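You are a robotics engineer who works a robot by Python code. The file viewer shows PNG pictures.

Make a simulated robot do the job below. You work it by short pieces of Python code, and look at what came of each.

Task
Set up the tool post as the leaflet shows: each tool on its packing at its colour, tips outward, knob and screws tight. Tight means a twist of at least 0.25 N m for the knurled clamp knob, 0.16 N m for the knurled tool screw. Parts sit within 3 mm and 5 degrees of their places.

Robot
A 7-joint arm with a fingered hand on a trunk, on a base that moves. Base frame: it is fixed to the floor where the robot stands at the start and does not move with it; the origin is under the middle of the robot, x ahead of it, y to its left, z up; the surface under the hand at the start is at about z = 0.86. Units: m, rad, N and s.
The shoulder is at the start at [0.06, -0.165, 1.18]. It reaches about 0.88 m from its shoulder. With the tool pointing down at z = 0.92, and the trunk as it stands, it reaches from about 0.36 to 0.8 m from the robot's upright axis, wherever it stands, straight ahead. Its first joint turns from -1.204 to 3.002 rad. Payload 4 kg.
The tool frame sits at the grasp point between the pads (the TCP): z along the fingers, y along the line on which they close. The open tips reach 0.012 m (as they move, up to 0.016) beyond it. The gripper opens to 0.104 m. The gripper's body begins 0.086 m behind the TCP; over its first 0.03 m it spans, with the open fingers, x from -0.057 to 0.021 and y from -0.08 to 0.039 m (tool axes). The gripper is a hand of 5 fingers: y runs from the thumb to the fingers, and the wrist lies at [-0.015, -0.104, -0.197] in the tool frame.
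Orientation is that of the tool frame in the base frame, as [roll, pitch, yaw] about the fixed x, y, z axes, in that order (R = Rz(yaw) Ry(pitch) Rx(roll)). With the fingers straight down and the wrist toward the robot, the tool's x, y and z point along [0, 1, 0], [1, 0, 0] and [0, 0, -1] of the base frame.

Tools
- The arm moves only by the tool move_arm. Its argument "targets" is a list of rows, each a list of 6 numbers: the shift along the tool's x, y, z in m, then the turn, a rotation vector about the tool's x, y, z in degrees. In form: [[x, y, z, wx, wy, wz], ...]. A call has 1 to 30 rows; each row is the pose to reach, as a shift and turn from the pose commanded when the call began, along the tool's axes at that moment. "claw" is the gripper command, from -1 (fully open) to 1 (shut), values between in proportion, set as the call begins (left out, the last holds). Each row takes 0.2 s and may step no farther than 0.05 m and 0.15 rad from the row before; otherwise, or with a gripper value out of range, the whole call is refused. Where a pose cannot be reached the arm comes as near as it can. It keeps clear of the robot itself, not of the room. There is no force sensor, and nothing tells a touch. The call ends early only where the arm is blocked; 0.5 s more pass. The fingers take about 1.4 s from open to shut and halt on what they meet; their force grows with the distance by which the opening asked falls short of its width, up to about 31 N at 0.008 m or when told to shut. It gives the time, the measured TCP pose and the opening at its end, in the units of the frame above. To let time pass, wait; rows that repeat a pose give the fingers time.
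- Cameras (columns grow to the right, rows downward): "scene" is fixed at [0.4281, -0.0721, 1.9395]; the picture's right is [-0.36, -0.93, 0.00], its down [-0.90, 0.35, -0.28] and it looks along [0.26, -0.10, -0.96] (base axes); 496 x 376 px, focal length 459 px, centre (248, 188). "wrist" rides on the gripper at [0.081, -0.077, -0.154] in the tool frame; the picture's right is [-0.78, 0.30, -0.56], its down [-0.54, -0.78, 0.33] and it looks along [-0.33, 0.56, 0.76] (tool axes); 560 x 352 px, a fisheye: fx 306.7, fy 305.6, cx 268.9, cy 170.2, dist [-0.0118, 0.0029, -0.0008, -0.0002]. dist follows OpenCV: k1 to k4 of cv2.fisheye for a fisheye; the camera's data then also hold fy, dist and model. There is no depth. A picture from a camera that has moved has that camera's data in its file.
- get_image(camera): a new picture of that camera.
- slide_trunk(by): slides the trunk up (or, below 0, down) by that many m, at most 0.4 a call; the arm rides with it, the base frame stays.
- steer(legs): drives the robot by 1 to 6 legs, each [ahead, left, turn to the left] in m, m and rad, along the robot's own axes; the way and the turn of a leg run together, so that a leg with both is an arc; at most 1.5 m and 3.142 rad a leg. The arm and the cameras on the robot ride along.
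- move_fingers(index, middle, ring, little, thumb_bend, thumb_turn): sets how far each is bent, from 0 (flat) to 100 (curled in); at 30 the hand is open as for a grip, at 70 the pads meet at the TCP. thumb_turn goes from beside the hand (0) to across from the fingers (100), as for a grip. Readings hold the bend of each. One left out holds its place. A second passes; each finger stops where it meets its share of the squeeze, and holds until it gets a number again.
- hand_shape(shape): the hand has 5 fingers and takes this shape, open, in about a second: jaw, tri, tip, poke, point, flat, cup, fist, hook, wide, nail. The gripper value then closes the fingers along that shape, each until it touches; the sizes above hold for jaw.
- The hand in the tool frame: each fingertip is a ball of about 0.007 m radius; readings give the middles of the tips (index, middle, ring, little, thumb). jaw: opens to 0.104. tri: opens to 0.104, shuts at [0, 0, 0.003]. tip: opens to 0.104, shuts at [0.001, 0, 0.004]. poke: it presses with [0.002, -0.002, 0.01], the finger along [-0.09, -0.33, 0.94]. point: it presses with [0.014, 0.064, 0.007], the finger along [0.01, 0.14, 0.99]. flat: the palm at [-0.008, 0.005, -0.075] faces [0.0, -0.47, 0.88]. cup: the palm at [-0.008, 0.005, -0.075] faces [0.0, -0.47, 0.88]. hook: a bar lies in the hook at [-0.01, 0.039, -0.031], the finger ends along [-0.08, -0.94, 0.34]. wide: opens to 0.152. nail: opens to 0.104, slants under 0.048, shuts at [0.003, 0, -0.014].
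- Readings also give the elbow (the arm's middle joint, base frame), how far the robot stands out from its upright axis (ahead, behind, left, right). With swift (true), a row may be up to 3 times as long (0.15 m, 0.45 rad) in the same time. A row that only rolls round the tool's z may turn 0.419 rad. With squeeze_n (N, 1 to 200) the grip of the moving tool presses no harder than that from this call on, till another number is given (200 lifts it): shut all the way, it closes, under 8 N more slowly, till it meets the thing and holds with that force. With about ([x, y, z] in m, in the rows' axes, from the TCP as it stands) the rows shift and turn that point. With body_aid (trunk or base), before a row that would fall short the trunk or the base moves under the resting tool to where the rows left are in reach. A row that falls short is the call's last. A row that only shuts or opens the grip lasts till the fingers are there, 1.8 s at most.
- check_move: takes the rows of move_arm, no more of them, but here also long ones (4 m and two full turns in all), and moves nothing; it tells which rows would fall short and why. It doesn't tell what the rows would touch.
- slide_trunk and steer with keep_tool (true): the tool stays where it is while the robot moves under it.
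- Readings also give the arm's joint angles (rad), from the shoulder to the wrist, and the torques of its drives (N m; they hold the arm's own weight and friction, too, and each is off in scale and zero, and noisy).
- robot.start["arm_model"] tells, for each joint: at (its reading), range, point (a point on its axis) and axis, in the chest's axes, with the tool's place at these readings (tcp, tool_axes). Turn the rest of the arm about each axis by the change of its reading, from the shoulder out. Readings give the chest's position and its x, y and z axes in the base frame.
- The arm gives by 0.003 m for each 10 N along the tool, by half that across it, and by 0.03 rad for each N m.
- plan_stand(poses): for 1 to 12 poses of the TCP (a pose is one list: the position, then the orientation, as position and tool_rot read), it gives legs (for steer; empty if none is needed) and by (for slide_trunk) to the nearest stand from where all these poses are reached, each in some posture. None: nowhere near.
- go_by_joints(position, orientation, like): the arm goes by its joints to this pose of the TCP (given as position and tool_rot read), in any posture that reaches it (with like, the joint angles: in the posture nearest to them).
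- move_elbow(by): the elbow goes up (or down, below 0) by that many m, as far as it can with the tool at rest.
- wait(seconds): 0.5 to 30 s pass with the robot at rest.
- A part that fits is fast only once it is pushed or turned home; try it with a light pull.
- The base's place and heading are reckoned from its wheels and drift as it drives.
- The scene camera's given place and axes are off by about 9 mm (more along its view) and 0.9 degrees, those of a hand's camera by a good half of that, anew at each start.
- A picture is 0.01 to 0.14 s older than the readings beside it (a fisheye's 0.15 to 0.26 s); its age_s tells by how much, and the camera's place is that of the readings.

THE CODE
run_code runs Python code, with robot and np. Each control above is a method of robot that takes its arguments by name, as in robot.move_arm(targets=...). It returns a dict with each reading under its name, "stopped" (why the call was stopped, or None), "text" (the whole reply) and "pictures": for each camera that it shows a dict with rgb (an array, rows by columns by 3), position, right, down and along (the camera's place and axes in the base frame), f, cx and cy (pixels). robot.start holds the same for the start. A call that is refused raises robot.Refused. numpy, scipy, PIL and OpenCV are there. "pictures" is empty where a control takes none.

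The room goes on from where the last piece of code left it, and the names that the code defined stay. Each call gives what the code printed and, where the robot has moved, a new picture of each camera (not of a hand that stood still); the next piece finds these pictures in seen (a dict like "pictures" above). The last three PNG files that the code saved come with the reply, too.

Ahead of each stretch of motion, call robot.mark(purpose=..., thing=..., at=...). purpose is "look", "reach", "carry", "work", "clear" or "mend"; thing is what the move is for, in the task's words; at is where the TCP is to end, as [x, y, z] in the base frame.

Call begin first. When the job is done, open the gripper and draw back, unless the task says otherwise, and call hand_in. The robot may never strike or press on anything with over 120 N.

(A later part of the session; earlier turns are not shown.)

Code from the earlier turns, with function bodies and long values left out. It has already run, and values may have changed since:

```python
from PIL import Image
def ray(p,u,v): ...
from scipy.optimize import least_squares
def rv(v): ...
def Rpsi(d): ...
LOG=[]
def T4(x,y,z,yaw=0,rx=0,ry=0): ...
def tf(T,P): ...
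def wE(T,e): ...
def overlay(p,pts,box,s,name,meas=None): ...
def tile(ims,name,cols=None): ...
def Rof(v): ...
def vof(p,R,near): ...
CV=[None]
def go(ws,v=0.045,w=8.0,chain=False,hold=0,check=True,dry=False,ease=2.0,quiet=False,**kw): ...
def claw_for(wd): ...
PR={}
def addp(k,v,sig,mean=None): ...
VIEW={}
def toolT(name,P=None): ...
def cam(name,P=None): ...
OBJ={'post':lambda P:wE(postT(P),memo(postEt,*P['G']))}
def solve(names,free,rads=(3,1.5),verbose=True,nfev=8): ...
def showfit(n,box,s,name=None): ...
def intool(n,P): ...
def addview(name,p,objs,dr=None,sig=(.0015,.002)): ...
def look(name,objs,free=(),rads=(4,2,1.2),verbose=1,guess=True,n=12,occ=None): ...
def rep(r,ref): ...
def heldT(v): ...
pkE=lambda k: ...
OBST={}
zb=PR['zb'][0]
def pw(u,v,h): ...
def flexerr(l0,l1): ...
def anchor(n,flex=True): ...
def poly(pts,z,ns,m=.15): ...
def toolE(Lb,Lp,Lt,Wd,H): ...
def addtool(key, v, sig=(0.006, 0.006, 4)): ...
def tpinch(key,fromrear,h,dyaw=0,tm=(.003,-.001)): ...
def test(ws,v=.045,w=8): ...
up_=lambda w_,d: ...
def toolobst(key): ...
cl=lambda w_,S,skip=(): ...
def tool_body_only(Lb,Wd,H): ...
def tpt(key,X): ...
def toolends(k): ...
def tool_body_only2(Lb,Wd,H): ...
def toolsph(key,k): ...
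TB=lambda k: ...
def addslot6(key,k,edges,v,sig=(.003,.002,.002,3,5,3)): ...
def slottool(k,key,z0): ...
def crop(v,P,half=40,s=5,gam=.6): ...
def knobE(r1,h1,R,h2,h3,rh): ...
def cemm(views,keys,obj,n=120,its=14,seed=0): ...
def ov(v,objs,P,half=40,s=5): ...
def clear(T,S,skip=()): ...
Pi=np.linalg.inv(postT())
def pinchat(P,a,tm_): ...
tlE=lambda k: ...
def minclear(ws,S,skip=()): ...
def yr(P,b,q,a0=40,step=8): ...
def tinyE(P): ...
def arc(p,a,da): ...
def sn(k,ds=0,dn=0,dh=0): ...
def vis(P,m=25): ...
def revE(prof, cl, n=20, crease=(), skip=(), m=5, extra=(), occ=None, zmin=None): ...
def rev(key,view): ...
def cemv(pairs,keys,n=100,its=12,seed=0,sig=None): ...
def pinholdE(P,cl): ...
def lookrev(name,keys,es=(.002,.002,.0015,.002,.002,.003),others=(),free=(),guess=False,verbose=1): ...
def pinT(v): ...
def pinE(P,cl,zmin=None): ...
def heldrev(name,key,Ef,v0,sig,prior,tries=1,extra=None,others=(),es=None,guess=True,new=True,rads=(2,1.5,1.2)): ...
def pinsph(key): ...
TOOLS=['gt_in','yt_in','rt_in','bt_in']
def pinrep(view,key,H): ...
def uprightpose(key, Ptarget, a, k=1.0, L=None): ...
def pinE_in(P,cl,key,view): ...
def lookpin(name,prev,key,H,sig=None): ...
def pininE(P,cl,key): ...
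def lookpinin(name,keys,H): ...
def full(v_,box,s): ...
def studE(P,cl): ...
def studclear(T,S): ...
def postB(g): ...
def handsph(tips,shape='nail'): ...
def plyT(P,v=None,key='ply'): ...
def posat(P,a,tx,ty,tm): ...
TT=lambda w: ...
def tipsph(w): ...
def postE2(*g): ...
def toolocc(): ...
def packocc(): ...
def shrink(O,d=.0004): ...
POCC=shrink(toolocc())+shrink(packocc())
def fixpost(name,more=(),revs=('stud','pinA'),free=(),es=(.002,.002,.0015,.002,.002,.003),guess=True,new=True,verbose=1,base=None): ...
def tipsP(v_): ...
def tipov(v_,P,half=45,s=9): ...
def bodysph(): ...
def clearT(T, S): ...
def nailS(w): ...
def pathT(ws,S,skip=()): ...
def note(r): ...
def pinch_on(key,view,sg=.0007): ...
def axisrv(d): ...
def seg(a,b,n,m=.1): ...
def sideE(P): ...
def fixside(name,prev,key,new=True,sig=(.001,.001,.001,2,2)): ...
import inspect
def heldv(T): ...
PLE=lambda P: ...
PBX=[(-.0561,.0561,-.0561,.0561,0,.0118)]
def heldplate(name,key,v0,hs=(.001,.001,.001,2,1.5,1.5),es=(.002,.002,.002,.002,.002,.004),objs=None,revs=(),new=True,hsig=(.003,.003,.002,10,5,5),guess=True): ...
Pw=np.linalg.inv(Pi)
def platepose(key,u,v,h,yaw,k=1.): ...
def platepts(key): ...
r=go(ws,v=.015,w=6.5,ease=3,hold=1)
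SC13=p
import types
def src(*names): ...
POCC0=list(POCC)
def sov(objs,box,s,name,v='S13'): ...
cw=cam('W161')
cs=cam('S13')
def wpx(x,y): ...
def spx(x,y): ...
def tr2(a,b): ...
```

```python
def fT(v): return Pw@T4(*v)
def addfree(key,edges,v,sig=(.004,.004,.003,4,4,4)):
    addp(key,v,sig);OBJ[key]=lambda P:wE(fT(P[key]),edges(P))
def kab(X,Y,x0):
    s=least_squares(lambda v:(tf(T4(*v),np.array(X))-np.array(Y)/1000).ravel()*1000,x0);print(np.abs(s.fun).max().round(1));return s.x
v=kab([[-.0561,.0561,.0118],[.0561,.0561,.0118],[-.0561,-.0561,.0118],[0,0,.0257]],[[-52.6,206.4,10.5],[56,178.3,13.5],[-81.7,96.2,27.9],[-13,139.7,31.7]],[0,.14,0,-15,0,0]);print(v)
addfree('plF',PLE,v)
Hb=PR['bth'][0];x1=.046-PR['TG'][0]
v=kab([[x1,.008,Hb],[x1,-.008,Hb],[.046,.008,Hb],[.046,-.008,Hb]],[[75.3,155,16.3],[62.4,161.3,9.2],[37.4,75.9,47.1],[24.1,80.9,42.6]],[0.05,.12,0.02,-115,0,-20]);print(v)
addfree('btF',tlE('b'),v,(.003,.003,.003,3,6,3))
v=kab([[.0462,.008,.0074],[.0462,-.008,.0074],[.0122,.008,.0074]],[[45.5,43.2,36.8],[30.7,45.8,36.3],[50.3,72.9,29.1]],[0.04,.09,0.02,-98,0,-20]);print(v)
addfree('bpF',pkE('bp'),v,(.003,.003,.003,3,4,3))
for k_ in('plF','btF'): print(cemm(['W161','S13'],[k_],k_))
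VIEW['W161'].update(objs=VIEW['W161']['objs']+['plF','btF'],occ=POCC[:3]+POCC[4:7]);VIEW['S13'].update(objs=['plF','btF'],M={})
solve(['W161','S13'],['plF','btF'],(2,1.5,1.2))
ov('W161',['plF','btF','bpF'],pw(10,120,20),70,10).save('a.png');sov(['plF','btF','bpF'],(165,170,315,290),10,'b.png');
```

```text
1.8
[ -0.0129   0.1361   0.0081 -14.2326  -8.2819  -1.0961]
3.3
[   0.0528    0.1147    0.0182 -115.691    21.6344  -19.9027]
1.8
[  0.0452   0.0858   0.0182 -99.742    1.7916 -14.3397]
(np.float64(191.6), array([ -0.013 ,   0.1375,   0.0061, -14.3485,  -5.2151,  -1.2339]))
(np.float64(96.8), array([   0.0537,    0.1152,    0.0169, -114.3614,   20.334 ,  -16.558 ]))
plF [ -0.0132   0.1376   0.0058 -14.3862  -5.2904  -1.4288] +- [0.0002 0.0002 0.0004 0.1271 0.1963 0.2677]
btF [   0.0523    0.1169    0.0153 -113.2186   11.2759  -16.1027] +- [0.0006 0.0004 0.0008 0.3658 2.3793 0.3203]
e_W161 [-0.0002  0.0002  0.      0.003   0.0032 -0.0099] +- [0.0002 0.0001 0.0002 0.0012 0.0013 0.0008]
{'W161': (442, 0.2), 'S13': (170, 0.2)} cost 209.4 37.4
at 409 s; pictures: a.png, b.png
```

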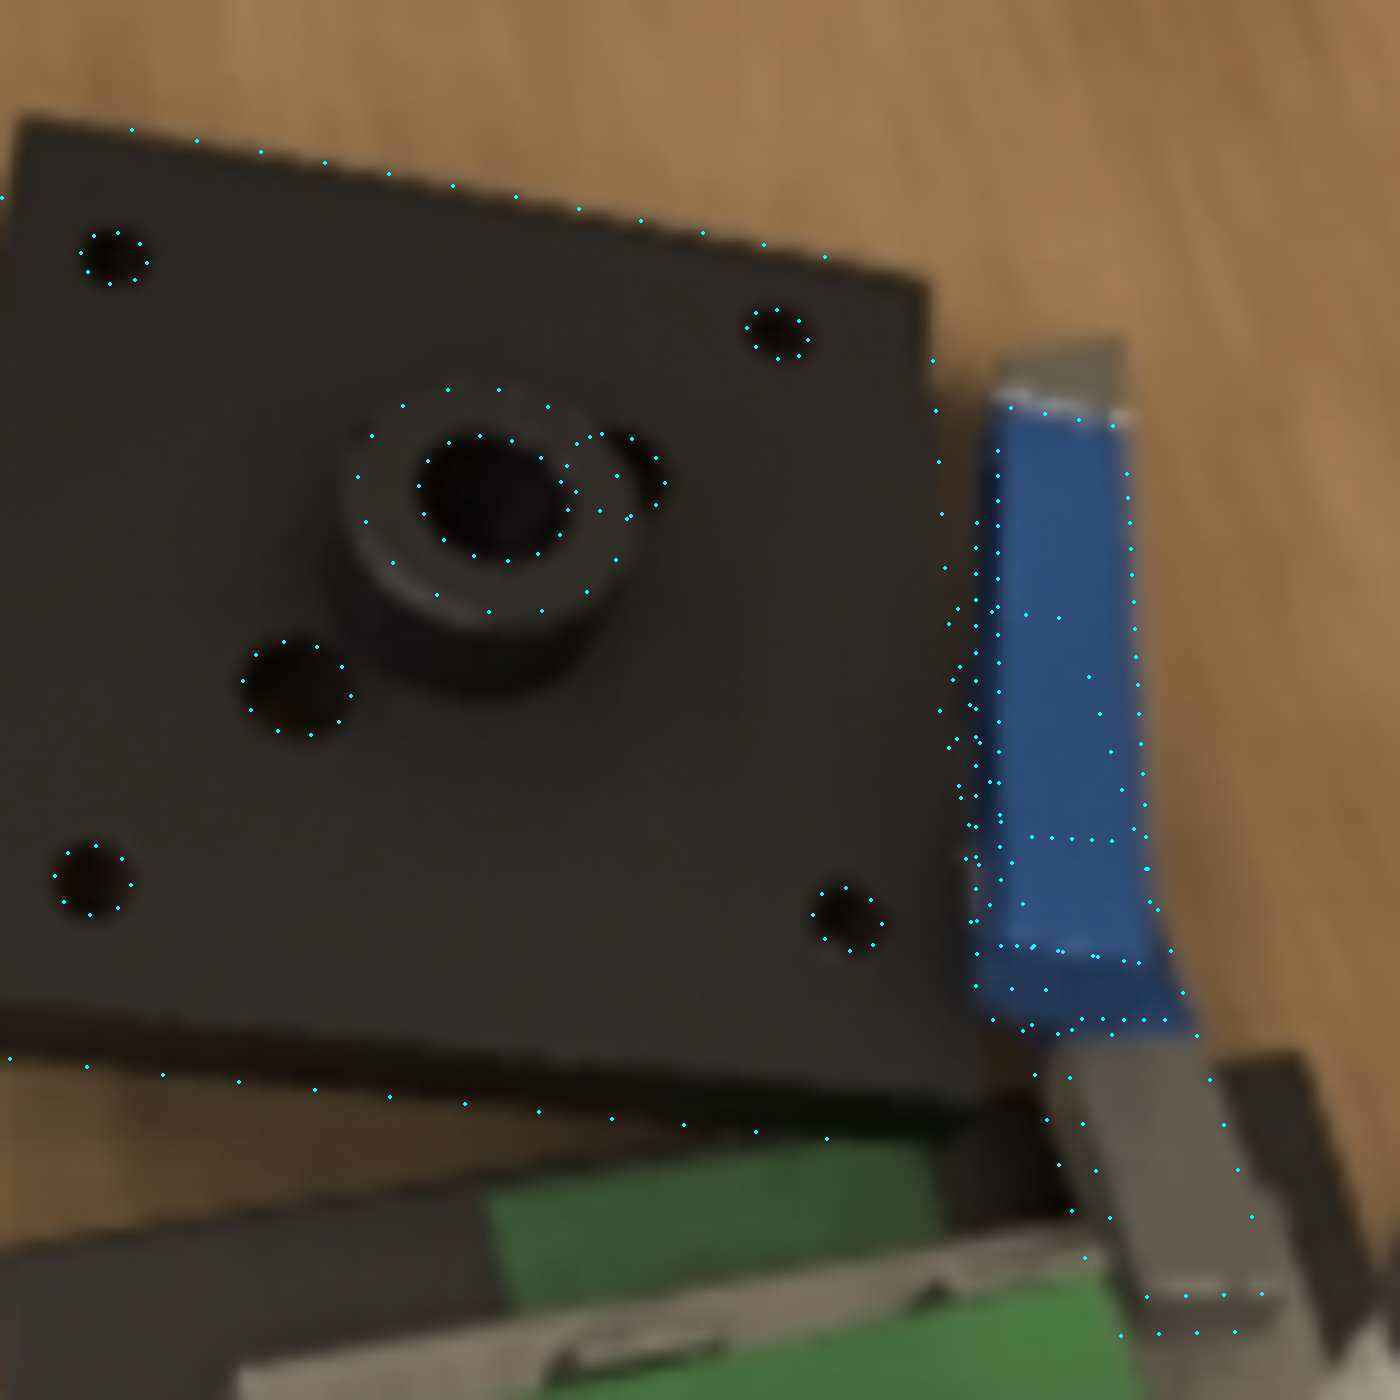

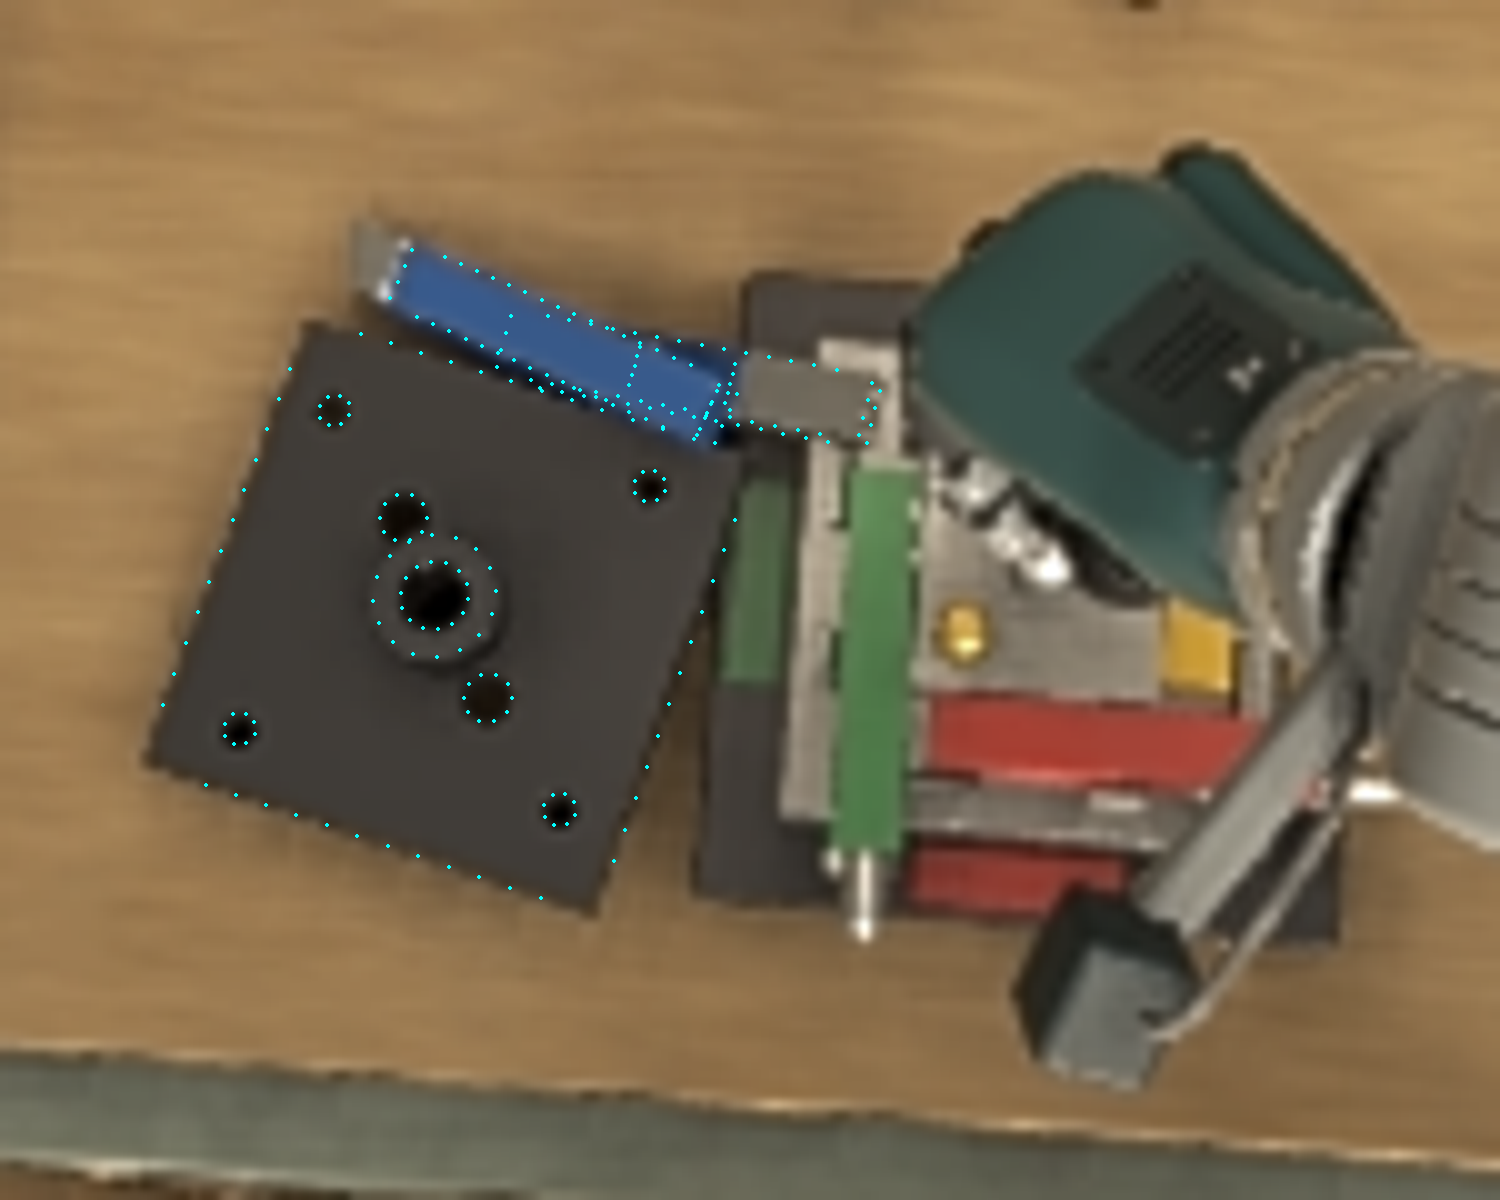

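```python
for l in LOG[-6:]: print(l['t'],l['width'],l['bend'],[l['fingertips'][i] for i in(0,1,4)])
POCC[:]=POCC0
T=heldplate('W159','hp159',PR['hp160']+[0,0,0,-2,-1,-1.5],new=False,revs=('pinB',))
T=heldplate('W158','hp158',PR['hp159'],new=False,revs=('pinB',))
def bossT(key): 
    return (tf(heldT(PR[key]),[0,0,.0257])*1000).round(1)
for k_ in('hp158','hp159','hp160'): print(k_,bossT(k_))
Pb=tf(toolT('W159')@heldT(PR['hp159']),[0,0,.02])
tile([tipov('W158',Pb,50,6),tipov('W159',Pb,50,6),tipov('W160',Pb+[0,0.004,.018],50,6)],3).save('a.png') if False else None
ims=[tipov(v_,tf(toolT(v_),[0,0,.003]),50,6) for v_ in('W158','W159','W160')]
im=Image.new('RGB',(1800,600));[im.paste(x,(600*i,0)) for i,x in enumerate(ims)];im.save('a.png')
```

```text
397.8 0.0958 [32.0, 33.0, 95.0, 96.0, 34.0, 97.0] [[0.0088, 0.0562, 0.0042], [-0.0091, 0.0544, 0.0051], [0.0007, -0.0586, 0.002]]
399.4 0.04 [55.0, 57.0, 96.0, 97.0, 55.0, 100.0] [[0.0081, 0.0259, 0.0035], [-0.0086, 0.0251, 0.0033], [-0.0004, -0.0245, 0.0027]]
400.8 0.0412 [54.0, 54.0, 95.0, 96.0, 54.0, 100.0] [[0.0083, 0.0274, 0.0046], [-0.0088, 0.0282, 0.0037], [-0.0002, -0.0289, 0.0027]]
402.9 0.0168 [63.0, 64.0, 100.0, 100.0, 60.0, 100.0] [[0.0095, 0.0157, 0.0045], [-0.0116, 0.0149, 0.0027], [0.0001, -0.0214, 0.0029]]
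404.6 0.0163 [62.0, 64.0, 100.0, 100.0, 60.0, 100.0] [[0.0095, 0.0157, 0.0045], [-0.0106, 0.0157, 0.0038], [0.0015, -0.0204, 0.0036]]
408.9 0.0003 [71.0, 72.0, 100.0, 100.0, 75.0, 100.0] [[0.0088, 0.0031, 0.0029], [-0.01, 0.0003, 0.0018], [0.0002, 0.0023, 0.0005]]
hp159 [   0.0008   -0.0001    0.0252 -134.7307    0.6868    0.6509] +- [0.0001 0.0001 0.0002 0.1328 0.4542 0.3084]
e_W159 [ 0.0004  0.0005 -0.001   0.0037  0.0023  0.0035] +- [0.0001 0.0001 0.0002 0.0014 0.0014 0.001 ]
{'W159': (229, 0.39)} cost 133.2 9.0
plate in post frame: uvh [ 16.5 151.9   0.5] yaw -0.22 normal (deg u,v) [-0.3  -0.26]
hp158 [  -0.0005   -0.0007    0.025  -134.399     1.3571    1.3051] +- [0.0001 0.0001 0.0003 0.1618 0.5172 0.282 ]
e_W158 [ 0.0002  0.0011 -0.0011  0.0019  0.0019  0.0033] +- [0.0001 0.0001 0.0002 0.0013 0.0013 0.001 ]
{'W158': (227, 0.3)} cost 115.5 5.9
plate in post frame: uvh [ 16.7 152.    0.8] yaw -0.45 normal (deg u,v) [-1.03 -0.95]
hp158 [ 0.4 -0.7 -0.7]
hp159 [ 1.3 -0.1 -0.5]
hp160 [1.1 0.5 0.7]
at 409 s; pictures: a.png
```

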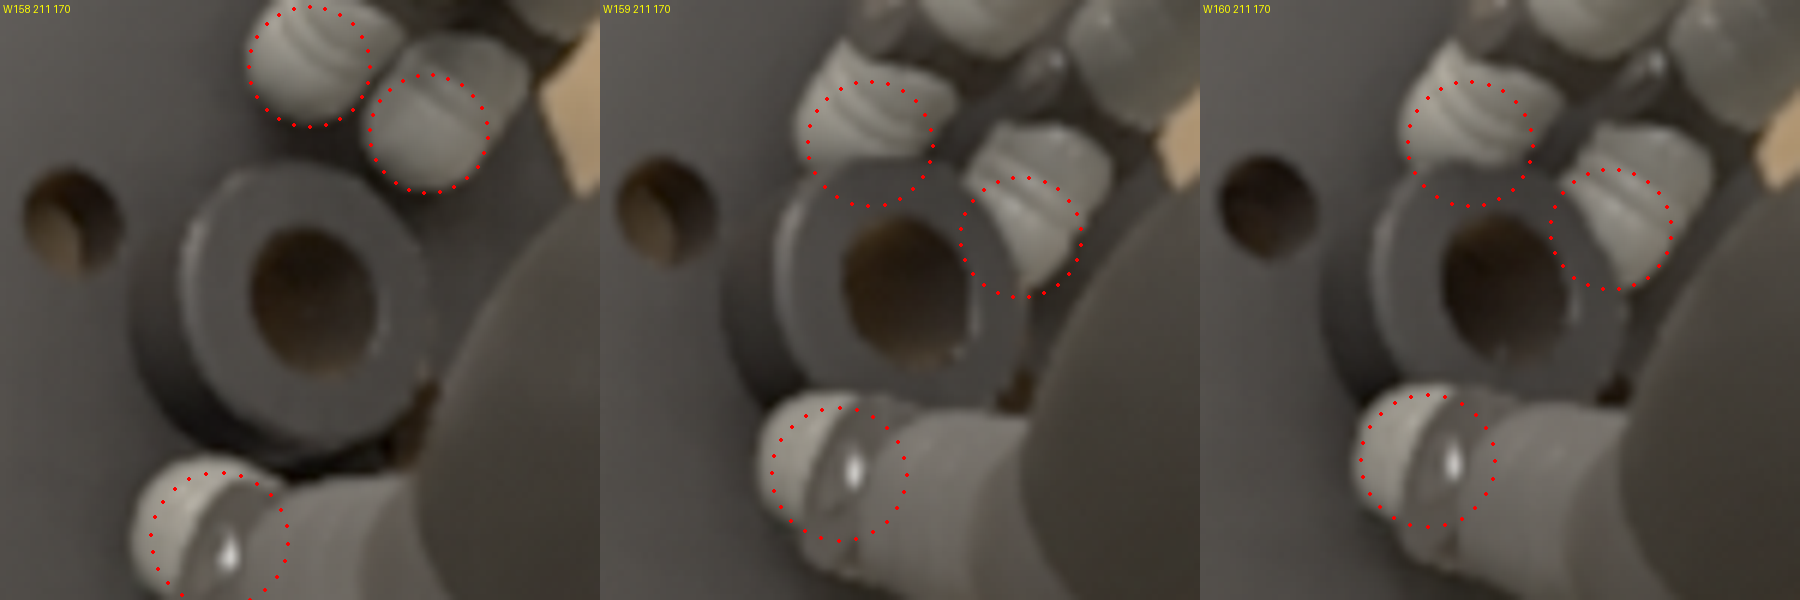

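```python
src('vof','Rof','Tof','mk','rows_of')
OBST.pop('bt');OBST.pop('bp')
def upobs():
    OBST['btF']=(fT(PR['btF']),[(-.06,.046,-.008,.008,0,.0115)]);OBST['bpF']=(fT(PR['bpF']),[(-.0462,.0462,-.008,.008,0,.0074)])
upobs();OBST['plate']=(fT(PR['plF']),PBX)
POCC[:]=POCC0[:3]+POCC0[4:7];TOOLS[:]=['gt_in','yt_in','rt_in']
def onpart(T,X,psi,tm=(0,0,0)):
    # tool z against the part's z, the tool point tm at the part's point X
    n=T[:3,2];R0=Rpsi(psi);ax=np.cross(R0[:,2],-n);R=rv(ax/np.linalg.norm(ax)*np.arcsin(np.linalg.norm(ax)))@R0
    x=vof(tf(T,X)-R@np.array(tm),R,psi);return (x[:3],x[3],x[4],x[5])
Tp=fT(PR['plF'])
print(CV[0],anchor('W161',flex=False))
wh=onpart(Tp,[0,0,.0231+.016],30);print(wh)
ws=[(pw(-8,85,118),26,0,0),up_(wh,.03),wh]
TRI=lambda w:np.r_[handsph([[.0083,w/2+.007,.004],0,0,0,[0,-w/2-.008,.003]],'tip'),[[-.009,w/2+.007,.004,.007],[-.009,w/2+.02,-.015,.009]],bodysph()]
pathT(ws,TRI(.044));test(ws,.035)
print([ (k,(tf(Pi,tf(OBST[k][0],[[b[0],b[2],b[4]] for b in OBST[k][1]]+[[b[1],b[3],b[5]] for b in OBST[k][1]]))*1000).round(0)) for k in('railL','railR')], (tf(Pi,np.r_[PR['knob'][:2],zb])*1000).round(1))
```

```text
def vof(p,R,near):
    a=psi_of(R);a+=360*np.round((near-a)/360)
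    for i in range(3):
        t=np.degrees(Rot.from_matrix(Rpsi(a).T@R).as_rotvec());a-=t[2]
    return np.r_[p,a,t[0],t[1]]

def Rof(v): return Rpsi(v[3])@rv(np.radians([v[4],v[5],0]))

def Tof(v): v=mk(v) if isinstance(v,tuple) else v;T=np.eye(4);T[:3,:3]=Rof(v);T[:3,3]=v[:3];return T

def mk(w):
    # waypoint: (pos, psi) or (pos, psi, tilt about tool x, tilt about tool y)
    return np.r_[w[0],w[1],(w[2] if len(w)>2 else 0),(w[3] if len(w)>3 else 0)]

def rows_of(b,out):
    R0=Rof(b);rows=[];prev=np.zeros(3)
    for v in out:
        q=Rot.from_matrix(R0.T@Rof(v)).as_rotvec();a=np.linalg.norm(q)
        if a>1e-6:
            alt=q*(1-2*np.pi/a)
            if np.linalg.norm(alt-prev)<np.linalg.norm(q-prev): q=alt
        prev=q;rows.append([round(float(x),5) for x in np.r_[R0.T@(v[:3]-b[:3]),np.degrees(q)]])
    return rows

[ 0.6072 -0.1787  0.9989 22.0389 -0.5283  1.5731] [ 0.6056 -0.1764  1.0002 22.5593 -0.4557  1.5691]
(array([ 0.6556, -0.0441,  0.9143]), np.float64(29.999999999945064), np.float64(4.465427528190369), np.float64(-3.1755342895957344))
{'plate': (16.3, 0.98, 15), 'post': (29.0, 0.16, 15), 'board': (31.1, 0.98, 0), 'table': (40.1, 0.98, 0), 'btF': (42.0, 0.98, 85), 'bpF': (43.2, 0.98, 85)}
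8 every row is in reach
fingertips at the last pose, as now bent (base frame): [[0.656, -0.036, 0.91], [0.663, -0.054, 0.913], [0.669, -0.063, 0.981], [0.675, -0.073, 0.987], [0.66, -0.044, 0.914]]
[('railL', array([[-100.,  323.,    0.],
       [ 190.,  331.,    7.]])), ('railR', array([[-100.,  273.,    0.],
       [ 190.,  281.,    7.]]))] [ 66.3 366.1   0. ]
at 409 s; pictures: scene, wrist
```

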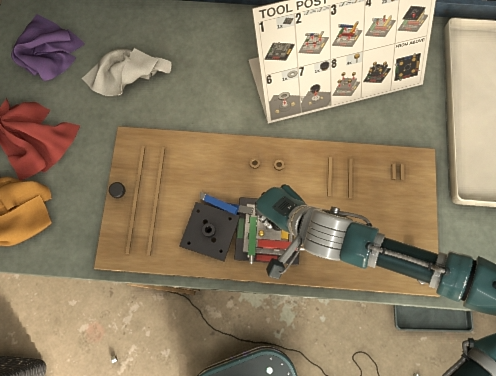

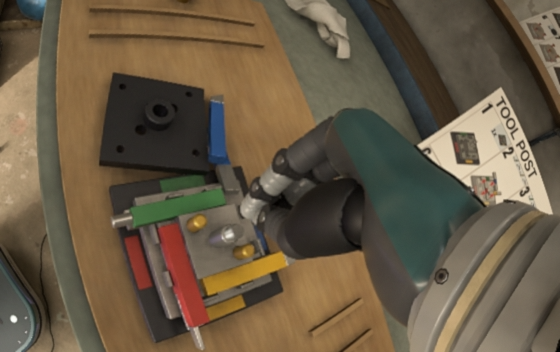

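```python
r0=robot.get_image(camera='wrist');print(r0['t'],r0['position'],r0['width'],CV[0])
robot.mark(purpose='mend',thing='top plate (fallen; move it aside)',at=[float(x) for x in onpart(Tp,[0,0,.0231],30)[0]])
r=go(ws,v=.03,hold=1,claw=claw_for(.044));ref=r
print(r['fingertips'])
look('W162',[]);PR['e_W162'][:]=0
fixpost('W162',new=False,more=['plF','btF'],revs=())
print('plate in tool',(intool('W162',tf(fT(PR['plF']),[[0,0,.0118],[0,0,.0257]]))*1000).round(1))
showfit('W162',(0,0,560,352),3,'a.png')
```

```text
Traceback (most recent call last):
  File "code295", line 1, in <module>
    r0=robot.get_image(camera='wrist');print(r0['t'],r0['position'],r0['width'],CV[0])
                                             ~~^^^^^
KeyError: 't'
at 409 s; pictures: none, as the robot has not moved
```

```python
print(CV[0],ws)
robot.mark(purpose='mend',thing='top plate (fallen; move it aside)',at=[float(x) for x in onpart(Tp,[0,0,.0231],30)[0]])
r=go(ws,v=.03,hold=1,claw=claw_for(.044));ref=r
print(r['fingertips'])
look('W162',[]);PR['e_W162'][:]=0
fixpost('W162',new=False,more=['plF','btF'],revs=())
print('plate in tool',(intool('W162',tf(fT(PR['plF']),[[0,0,.0118],[0,0,.0257]]))*1000).round(1))
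showfit('W162',(0,0,560,352),3,'a.png')
```

```text
[ 0.6056 -0.1764  1.0002 22.5593 -0.4557  1.5691] [(array([ 0.6363, -0.0973,  0.9875]), 26, 0, 0), (array([ 0.6556, -0.0441,  0.9443]), np.float64(29.999999999945064), np.float64(4.465427528190369), np.float64(-3.1755342895957344)), (array([ 0.6556, -0.0441,  0.9143]), np.float64(29.999999999945064), np.float64(4.465427528190369), np.float64(-3.1755342895957344))]
t 411.1 pose [0.656, -0.0441, 0.9115, 30.2703, 4.4996, -2.753] w 0.0437 stopped None | err mm [ 0.4  0.  -2.8] [0.27 0.03 0.42]
   q [1.627, 0.744, -2.107, 1.883, 0.89, -0.707, 0.96] tau [18.72, -1.78, 6.99, 1.66, -0.36, 0.56, -0.09] tips [0.0094, 0.029, 0.0039] [0.0, -0.0296, 0.0033] chest z 1.2671
[[0.0094, 0.029, 0.0039], [-0.0088, 0.0293, 0.0038], [-0.0252, -0.0066, -0.0559], [-0.0352, -0.0084, -0.0618], [0.0, -0.0296, 0.0033]]
e_W162 [ 0.0006  0.0016  0.0004  0.0006 -0.0004  0.0031] +- [0.0001 0.0001 0.0002 0.0017 0.0015 0.0011]
{'W162': (132, 0.28)} cost 57.0 3.9
plate in tool [[-1.1 -0.2 25.4]
 [-1.  -0.2 11.5]]
at 411 s; pictures: scene, wrist, a.png
```

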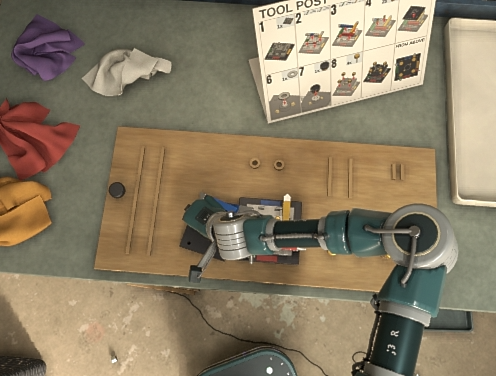

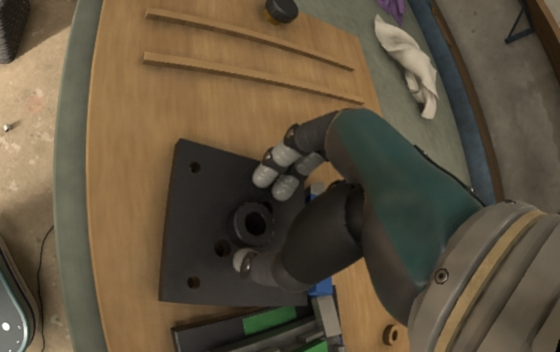

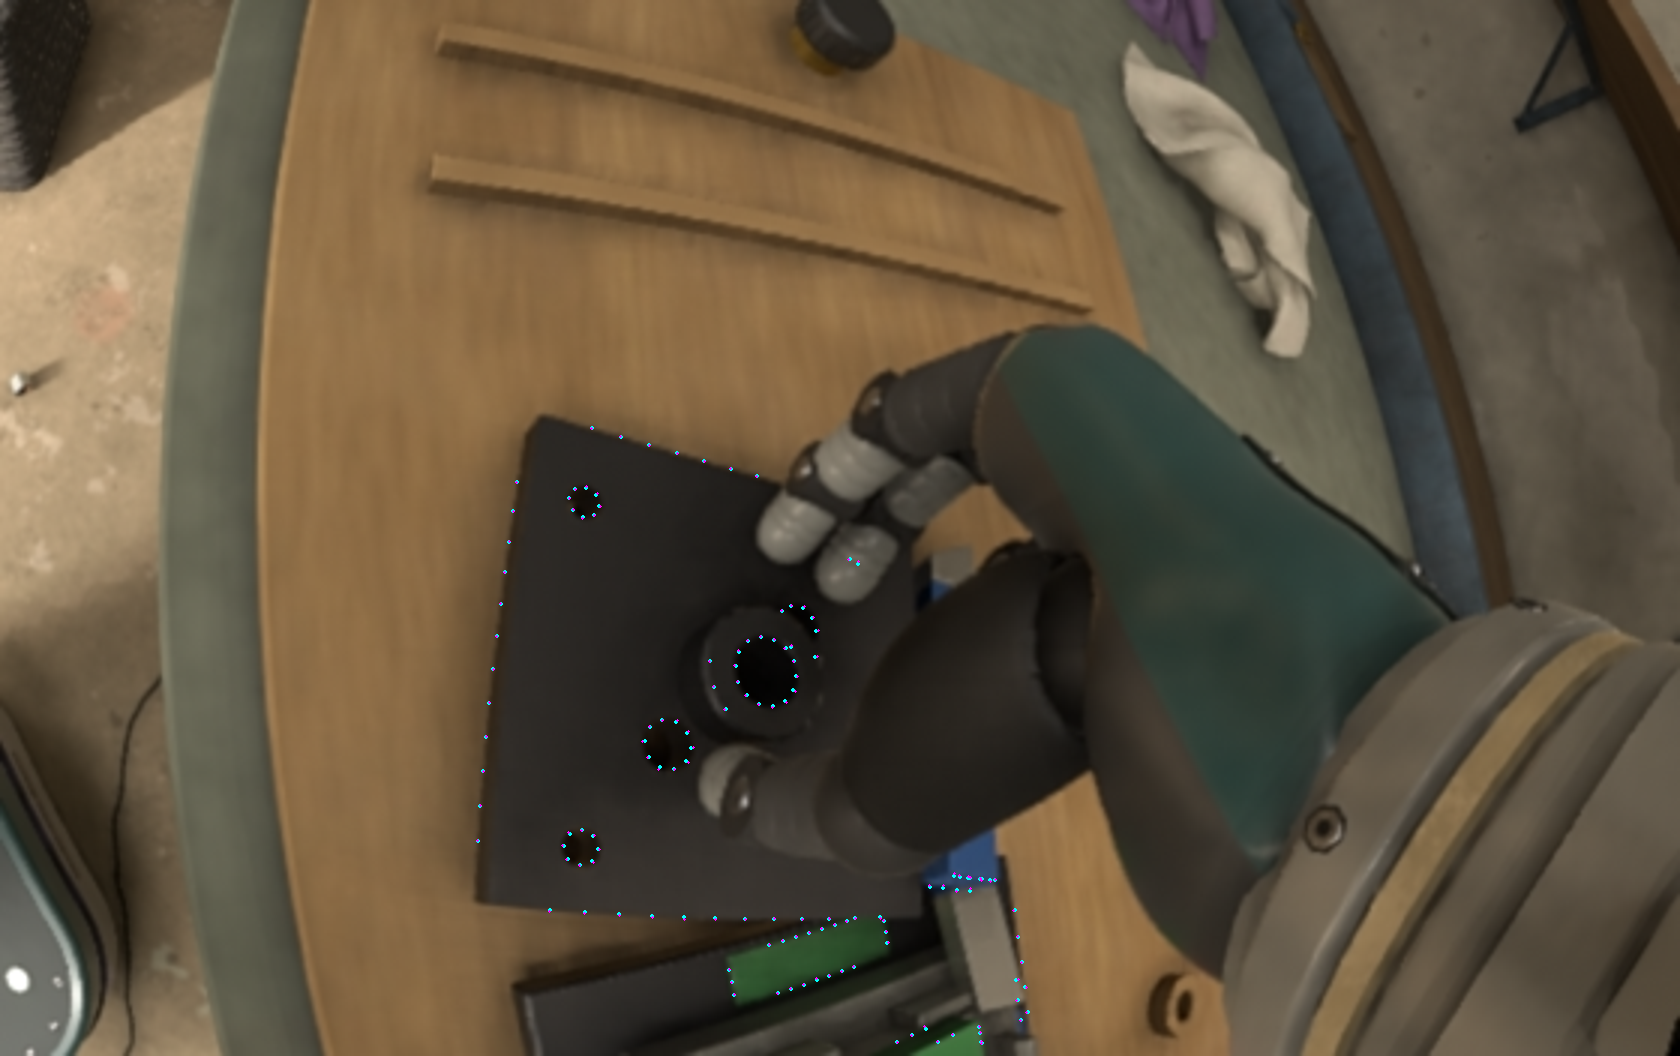

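```python
anchor('W162',flex=False)
wg=onpart(Tp,[0,0,.0118],30,tm=(0.0002,0,.0108))
r=go([wg],v=.005,hold=1,claw=claw_for(.038));rep(r,ref);print(r['fingertips'])
look('W163',[]);fixpost('W163',new=False,more=['plF'],revs=())
print('plate in tool',(intool('W163',tf(fT(PR['plF']),[[0,0,.0118],[0,0,.0257]]))*1000).round(1))
tipov('W163',tf(toolT('W163'),[0,0,.003]),60,10).save('a.png')
```

```text
t 412.6 pose [0.6566, -0.0443, 0.9013, 30.1956, 4.5557, -3.1546] w 0.0393 stopped None | err mm [1.6 1.4 3.4] [0.2  0.09 0.02]
   q [1.597, 0.731, -2.103, 1.864, 0.857, -0.705, 0.972] tau [18.39, -1.57, 5.83, 1.17, -0.28, 0.33, -0.17] tips [0.009, 0.0261, 0.0037] [0.0004, -0.0268, 0.0029] chest z 1.2672
z 0.9013 cmd 0.8979 F [-0.3  0.8  2.2] tips [0.009, 0.0261, 0.0037] [0.0004, -0.0268, 0.0029] w 0.0393
[[0.009, 0.0261, 0.0037], [-0.0083, 0.0262, 0.0036], [-0.0252, -0.0066, -0.0559], [-0.0352, -0.0084, -0.0618], [0.0004, -0.0268, 0.0029]]
e_W163 [ 0.0009  0.0021 -0.0007  0.001  -0.0002  0.001 ] +- [0.0001 0.0001 0.0002 0.0018 0.0015 0.0012]
{'W163': (99, 0.21)} cost 33.1 3.1
plate in tool [[-1.1 -2.7 14. ]
 [-1.1 -2.7  0.1]]
at 413 s; pictures: scene, wrist, a.png
```

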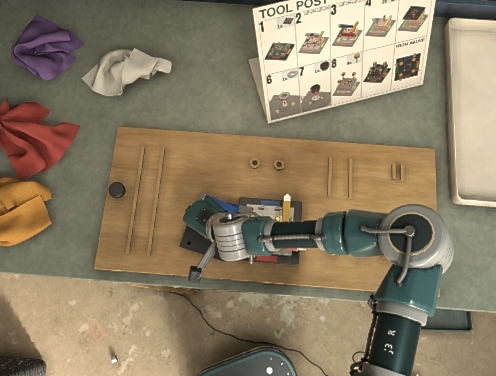

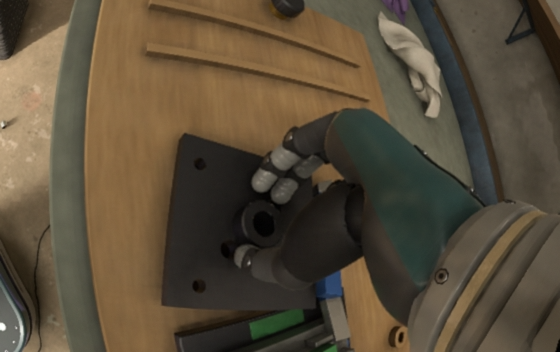

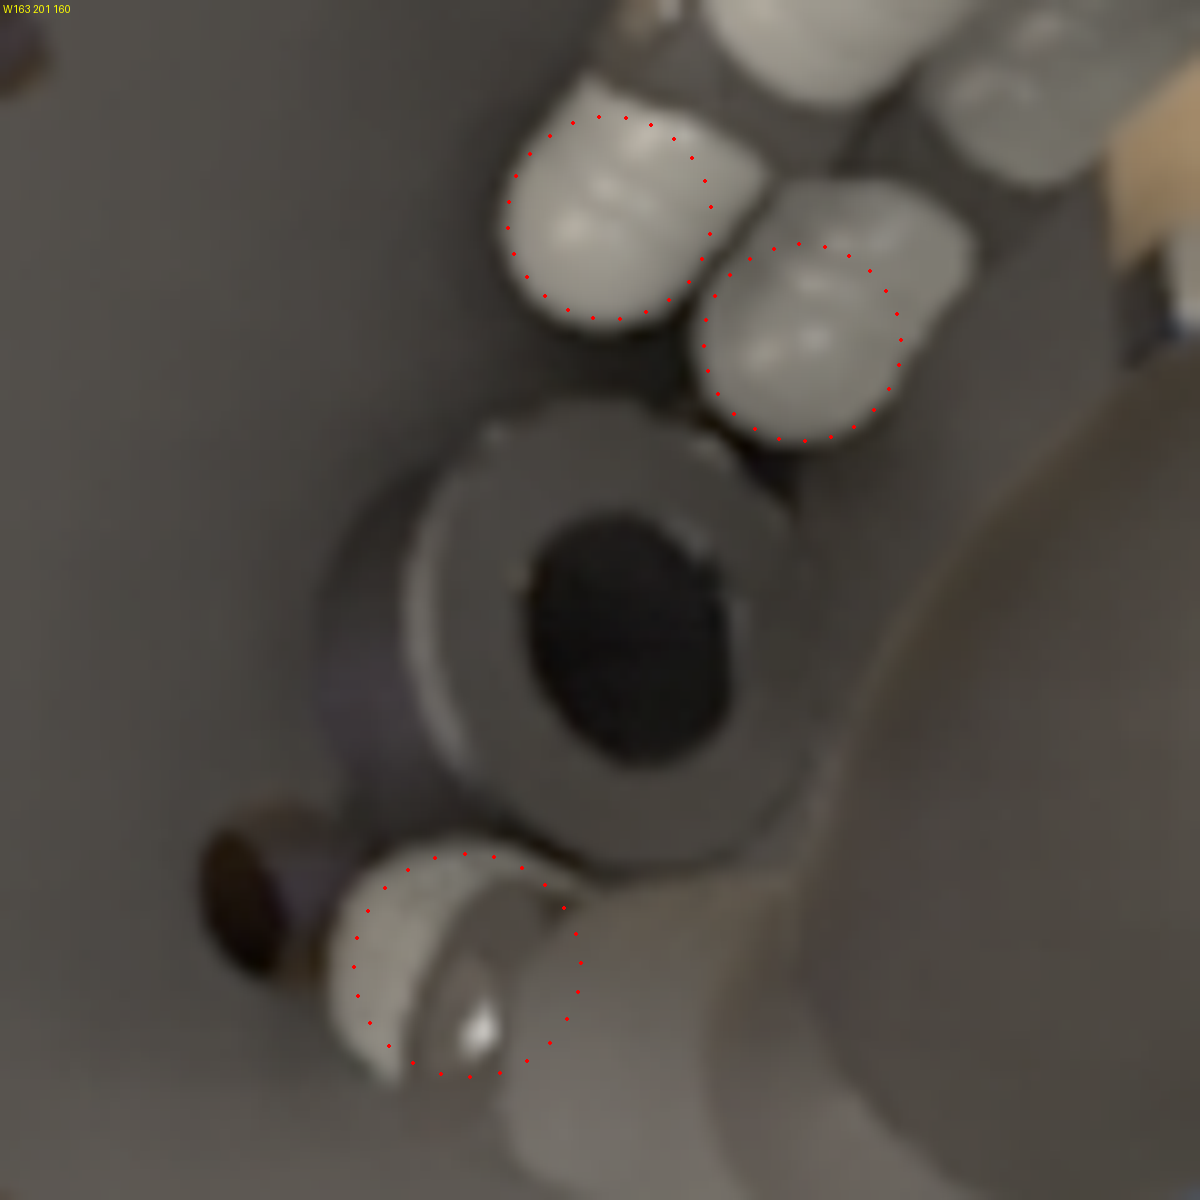

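```python
def tshift(dx,dy,dz,da=0):
    v=CV[0];return (v[:3]+Rof(v)@np.array([dx,dy,dz])/1000,v[3]+da,v[4],v[5])
r=go([tshift(-1.2,-2.3,3.2)],v=.003,hold=1);rep(r,ref);print(r['fingertips'])
look('W164',[]);fixpost('W164',new=False,more=['plF'],revs=())
print('plate in tool',(intool('W164',tf(fT(PR['plF']),[[0,0,.0118],[0,0,.0257]]))*1000).round(1))
tipov('W164',tf(toolT('W164'),[0,0,.003]),60,10).save('a.png')
```

```text
t 413.9 pose [0.6573, -0.0446, 0.9027, 29.6841, 4.3266, -3.2116] w 0.0372 stopped None | err mm [3.8 3.6 7.8] [-0.32 -0.14 -0.04]
   q [1.592, 0.735, -2.098, 1.862, 0.85, -0.707, 0.979] tau [11.02, -1.45, 1.47, 0.99, 0.08, -0.75, -0.28] tips [0.009, 0.0261, 0.0037] [0.0004, -0.0268, 0.0029] chest z 1.2665
z 0.9027 cmd 0.8949 F [-0.1  2.2 14.5] tips [0.009, 0.0261, 0.0037] [0.0004, -0.0268, 0.0029] w 0.0372
[[0.009, 0.0261, 0.0037], [-0.0083, 0.0262, 0.0036], [-0.0252, -0.0066, -0.0559], [-0.0352, -0.0084, -0.0618], [0.0004, -0.0268, 0.0029]]
e_W164 [ 0.0019  0.0008 -0.0015 -0.0001 -0.0005  0.0011] +- [0.0001 0.0001 0.0002 0.0017 0.0014 0.0012]
{'W164': (105, 0.19)} cost 36.0 3.3
plate in tool [[-0.7 -2.4 13.7]
 [-0.7 -2.4 -0.2]]
at 414 s; pictures: scene, wrist, a.png
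```

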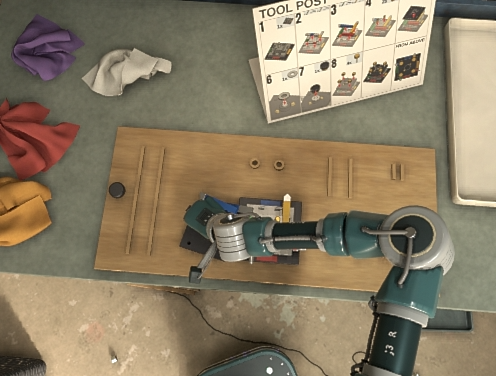

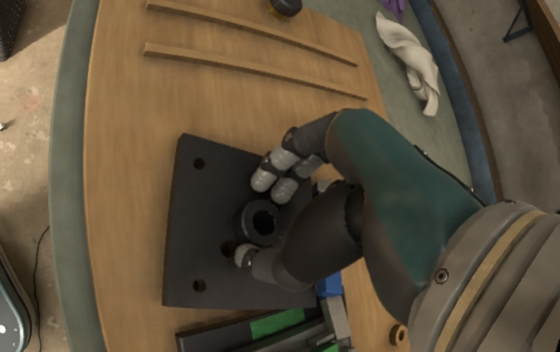

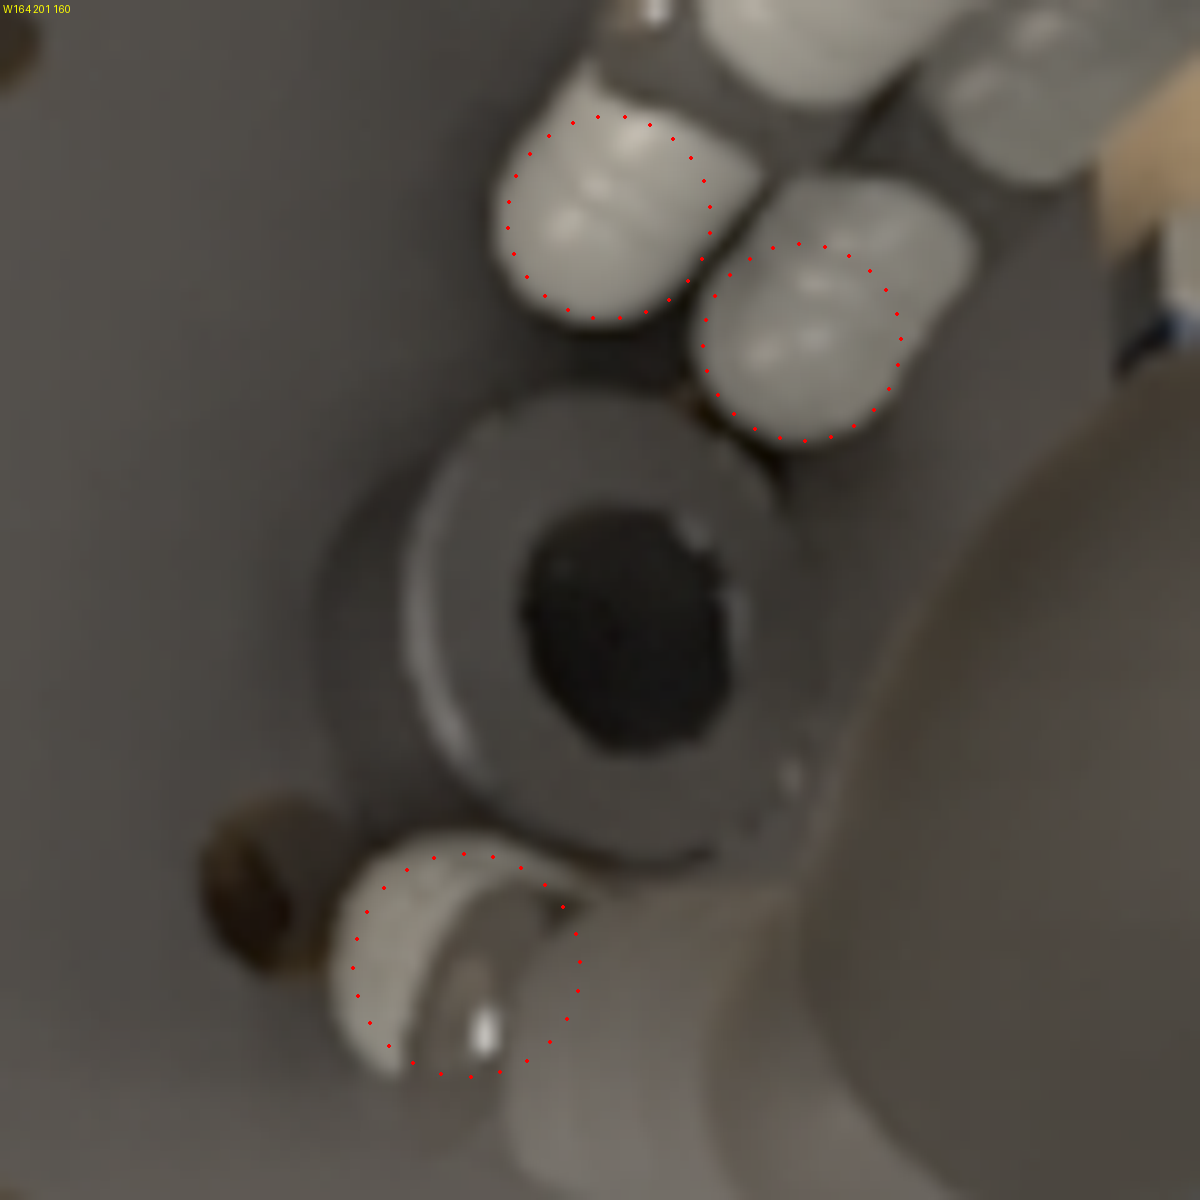

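```python
r=go([tshift(0,0,-3.8)],v=.004,hold=4,claw=1.0,squeeze_n=200);rep(r,ref);print(r['fingertips'])
look('W165',[]);fixpost('W165',new=False,more=['plF'],revs=())
print('plate in tool',(intool('W165',tf(fT(PR['plF']),[[0,0,.0118],[0,0,.0257]]))*1000).round(1))
v0=heldv(np.linalg.inv(toolT('W165'))@fT(PR['plF']));print(v0)
T=heldplate('W165','hp165',v0,new=False,es=None,hs=None,objs=['post2','gt_in'])
tipov('W165',tf(toolT('W165'),[0,0,.003]),60,10).save('a.png')
```

```text
t 416.0 pose [0.6544, -0.0469, 0.9011, 29.9181, 4.1549, -3.2114] w 0.0189 stopped None | err mm [0.8 0.9 2.4] [-0.08 -0.31 -0.04]
   q [1.59, 0.742, -2.098, 1.866, 0.845, -0.702, 0.977] tau [7.95, -0.04, -0.4, -0.57, 0.24, -1.69, -0.36] tips [0.0098, 0.0166, 0.0037] [-0.0003, -0.0205, 0.0026] chest z 1.2648
z 0.9011 cmd 0.8987 F [-0.9  5.  19.6] tips [0.0098, 0.0166, 0.0037] [-0.0003, -0.0205, 0.0026] w 0.0189
[[0.0098, 0.0166, 0.0037], [-0.0089, 0.0157, 0.0042], [-0.0251, -0.006, -0.0631], [-0.0358, -0.0076, -0.0691], [-0.0003, -0.0205, 0.0026]]
e_W165 [ 0.0006  0.0004 -0.0001  0.0011 -0.0007  0.0028] +- [0.0001 0.0001 0.0002 0.0017 0.0014 0.0012]
{'W165': (107, 0.28)} cost 45.2 2.6
plate in tool [[ 0.  -0.2 13.6]
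 [ 0.1 -0.1 -0.3]]
[   0.       -0.0002    0.0254  -20.2802  179.7165 -179.9386]
hp165 [  -0.0001   -0.0003    0.0248  -20.3307  180.0065 -180.8098] +- [0.0001 0.0001 0.0003 0.1266 0.2924 0.3708]
e_W165 [ 0.0001  0.0003  0.0001 -0.0005 -0.0003  0.0003] +- [0.0004 0.0004 0.0006 0.0019 0.0018 0.0019]
{'W165': (110, 0.18)} cost 37.7 0.3
plate in post frame: uvh [-13.6 137.3   6.5] yaw -14.12 normal (deg u,v) [-1.02  5.32]
at 416 s; pictures: scene, wrist, a.png
```

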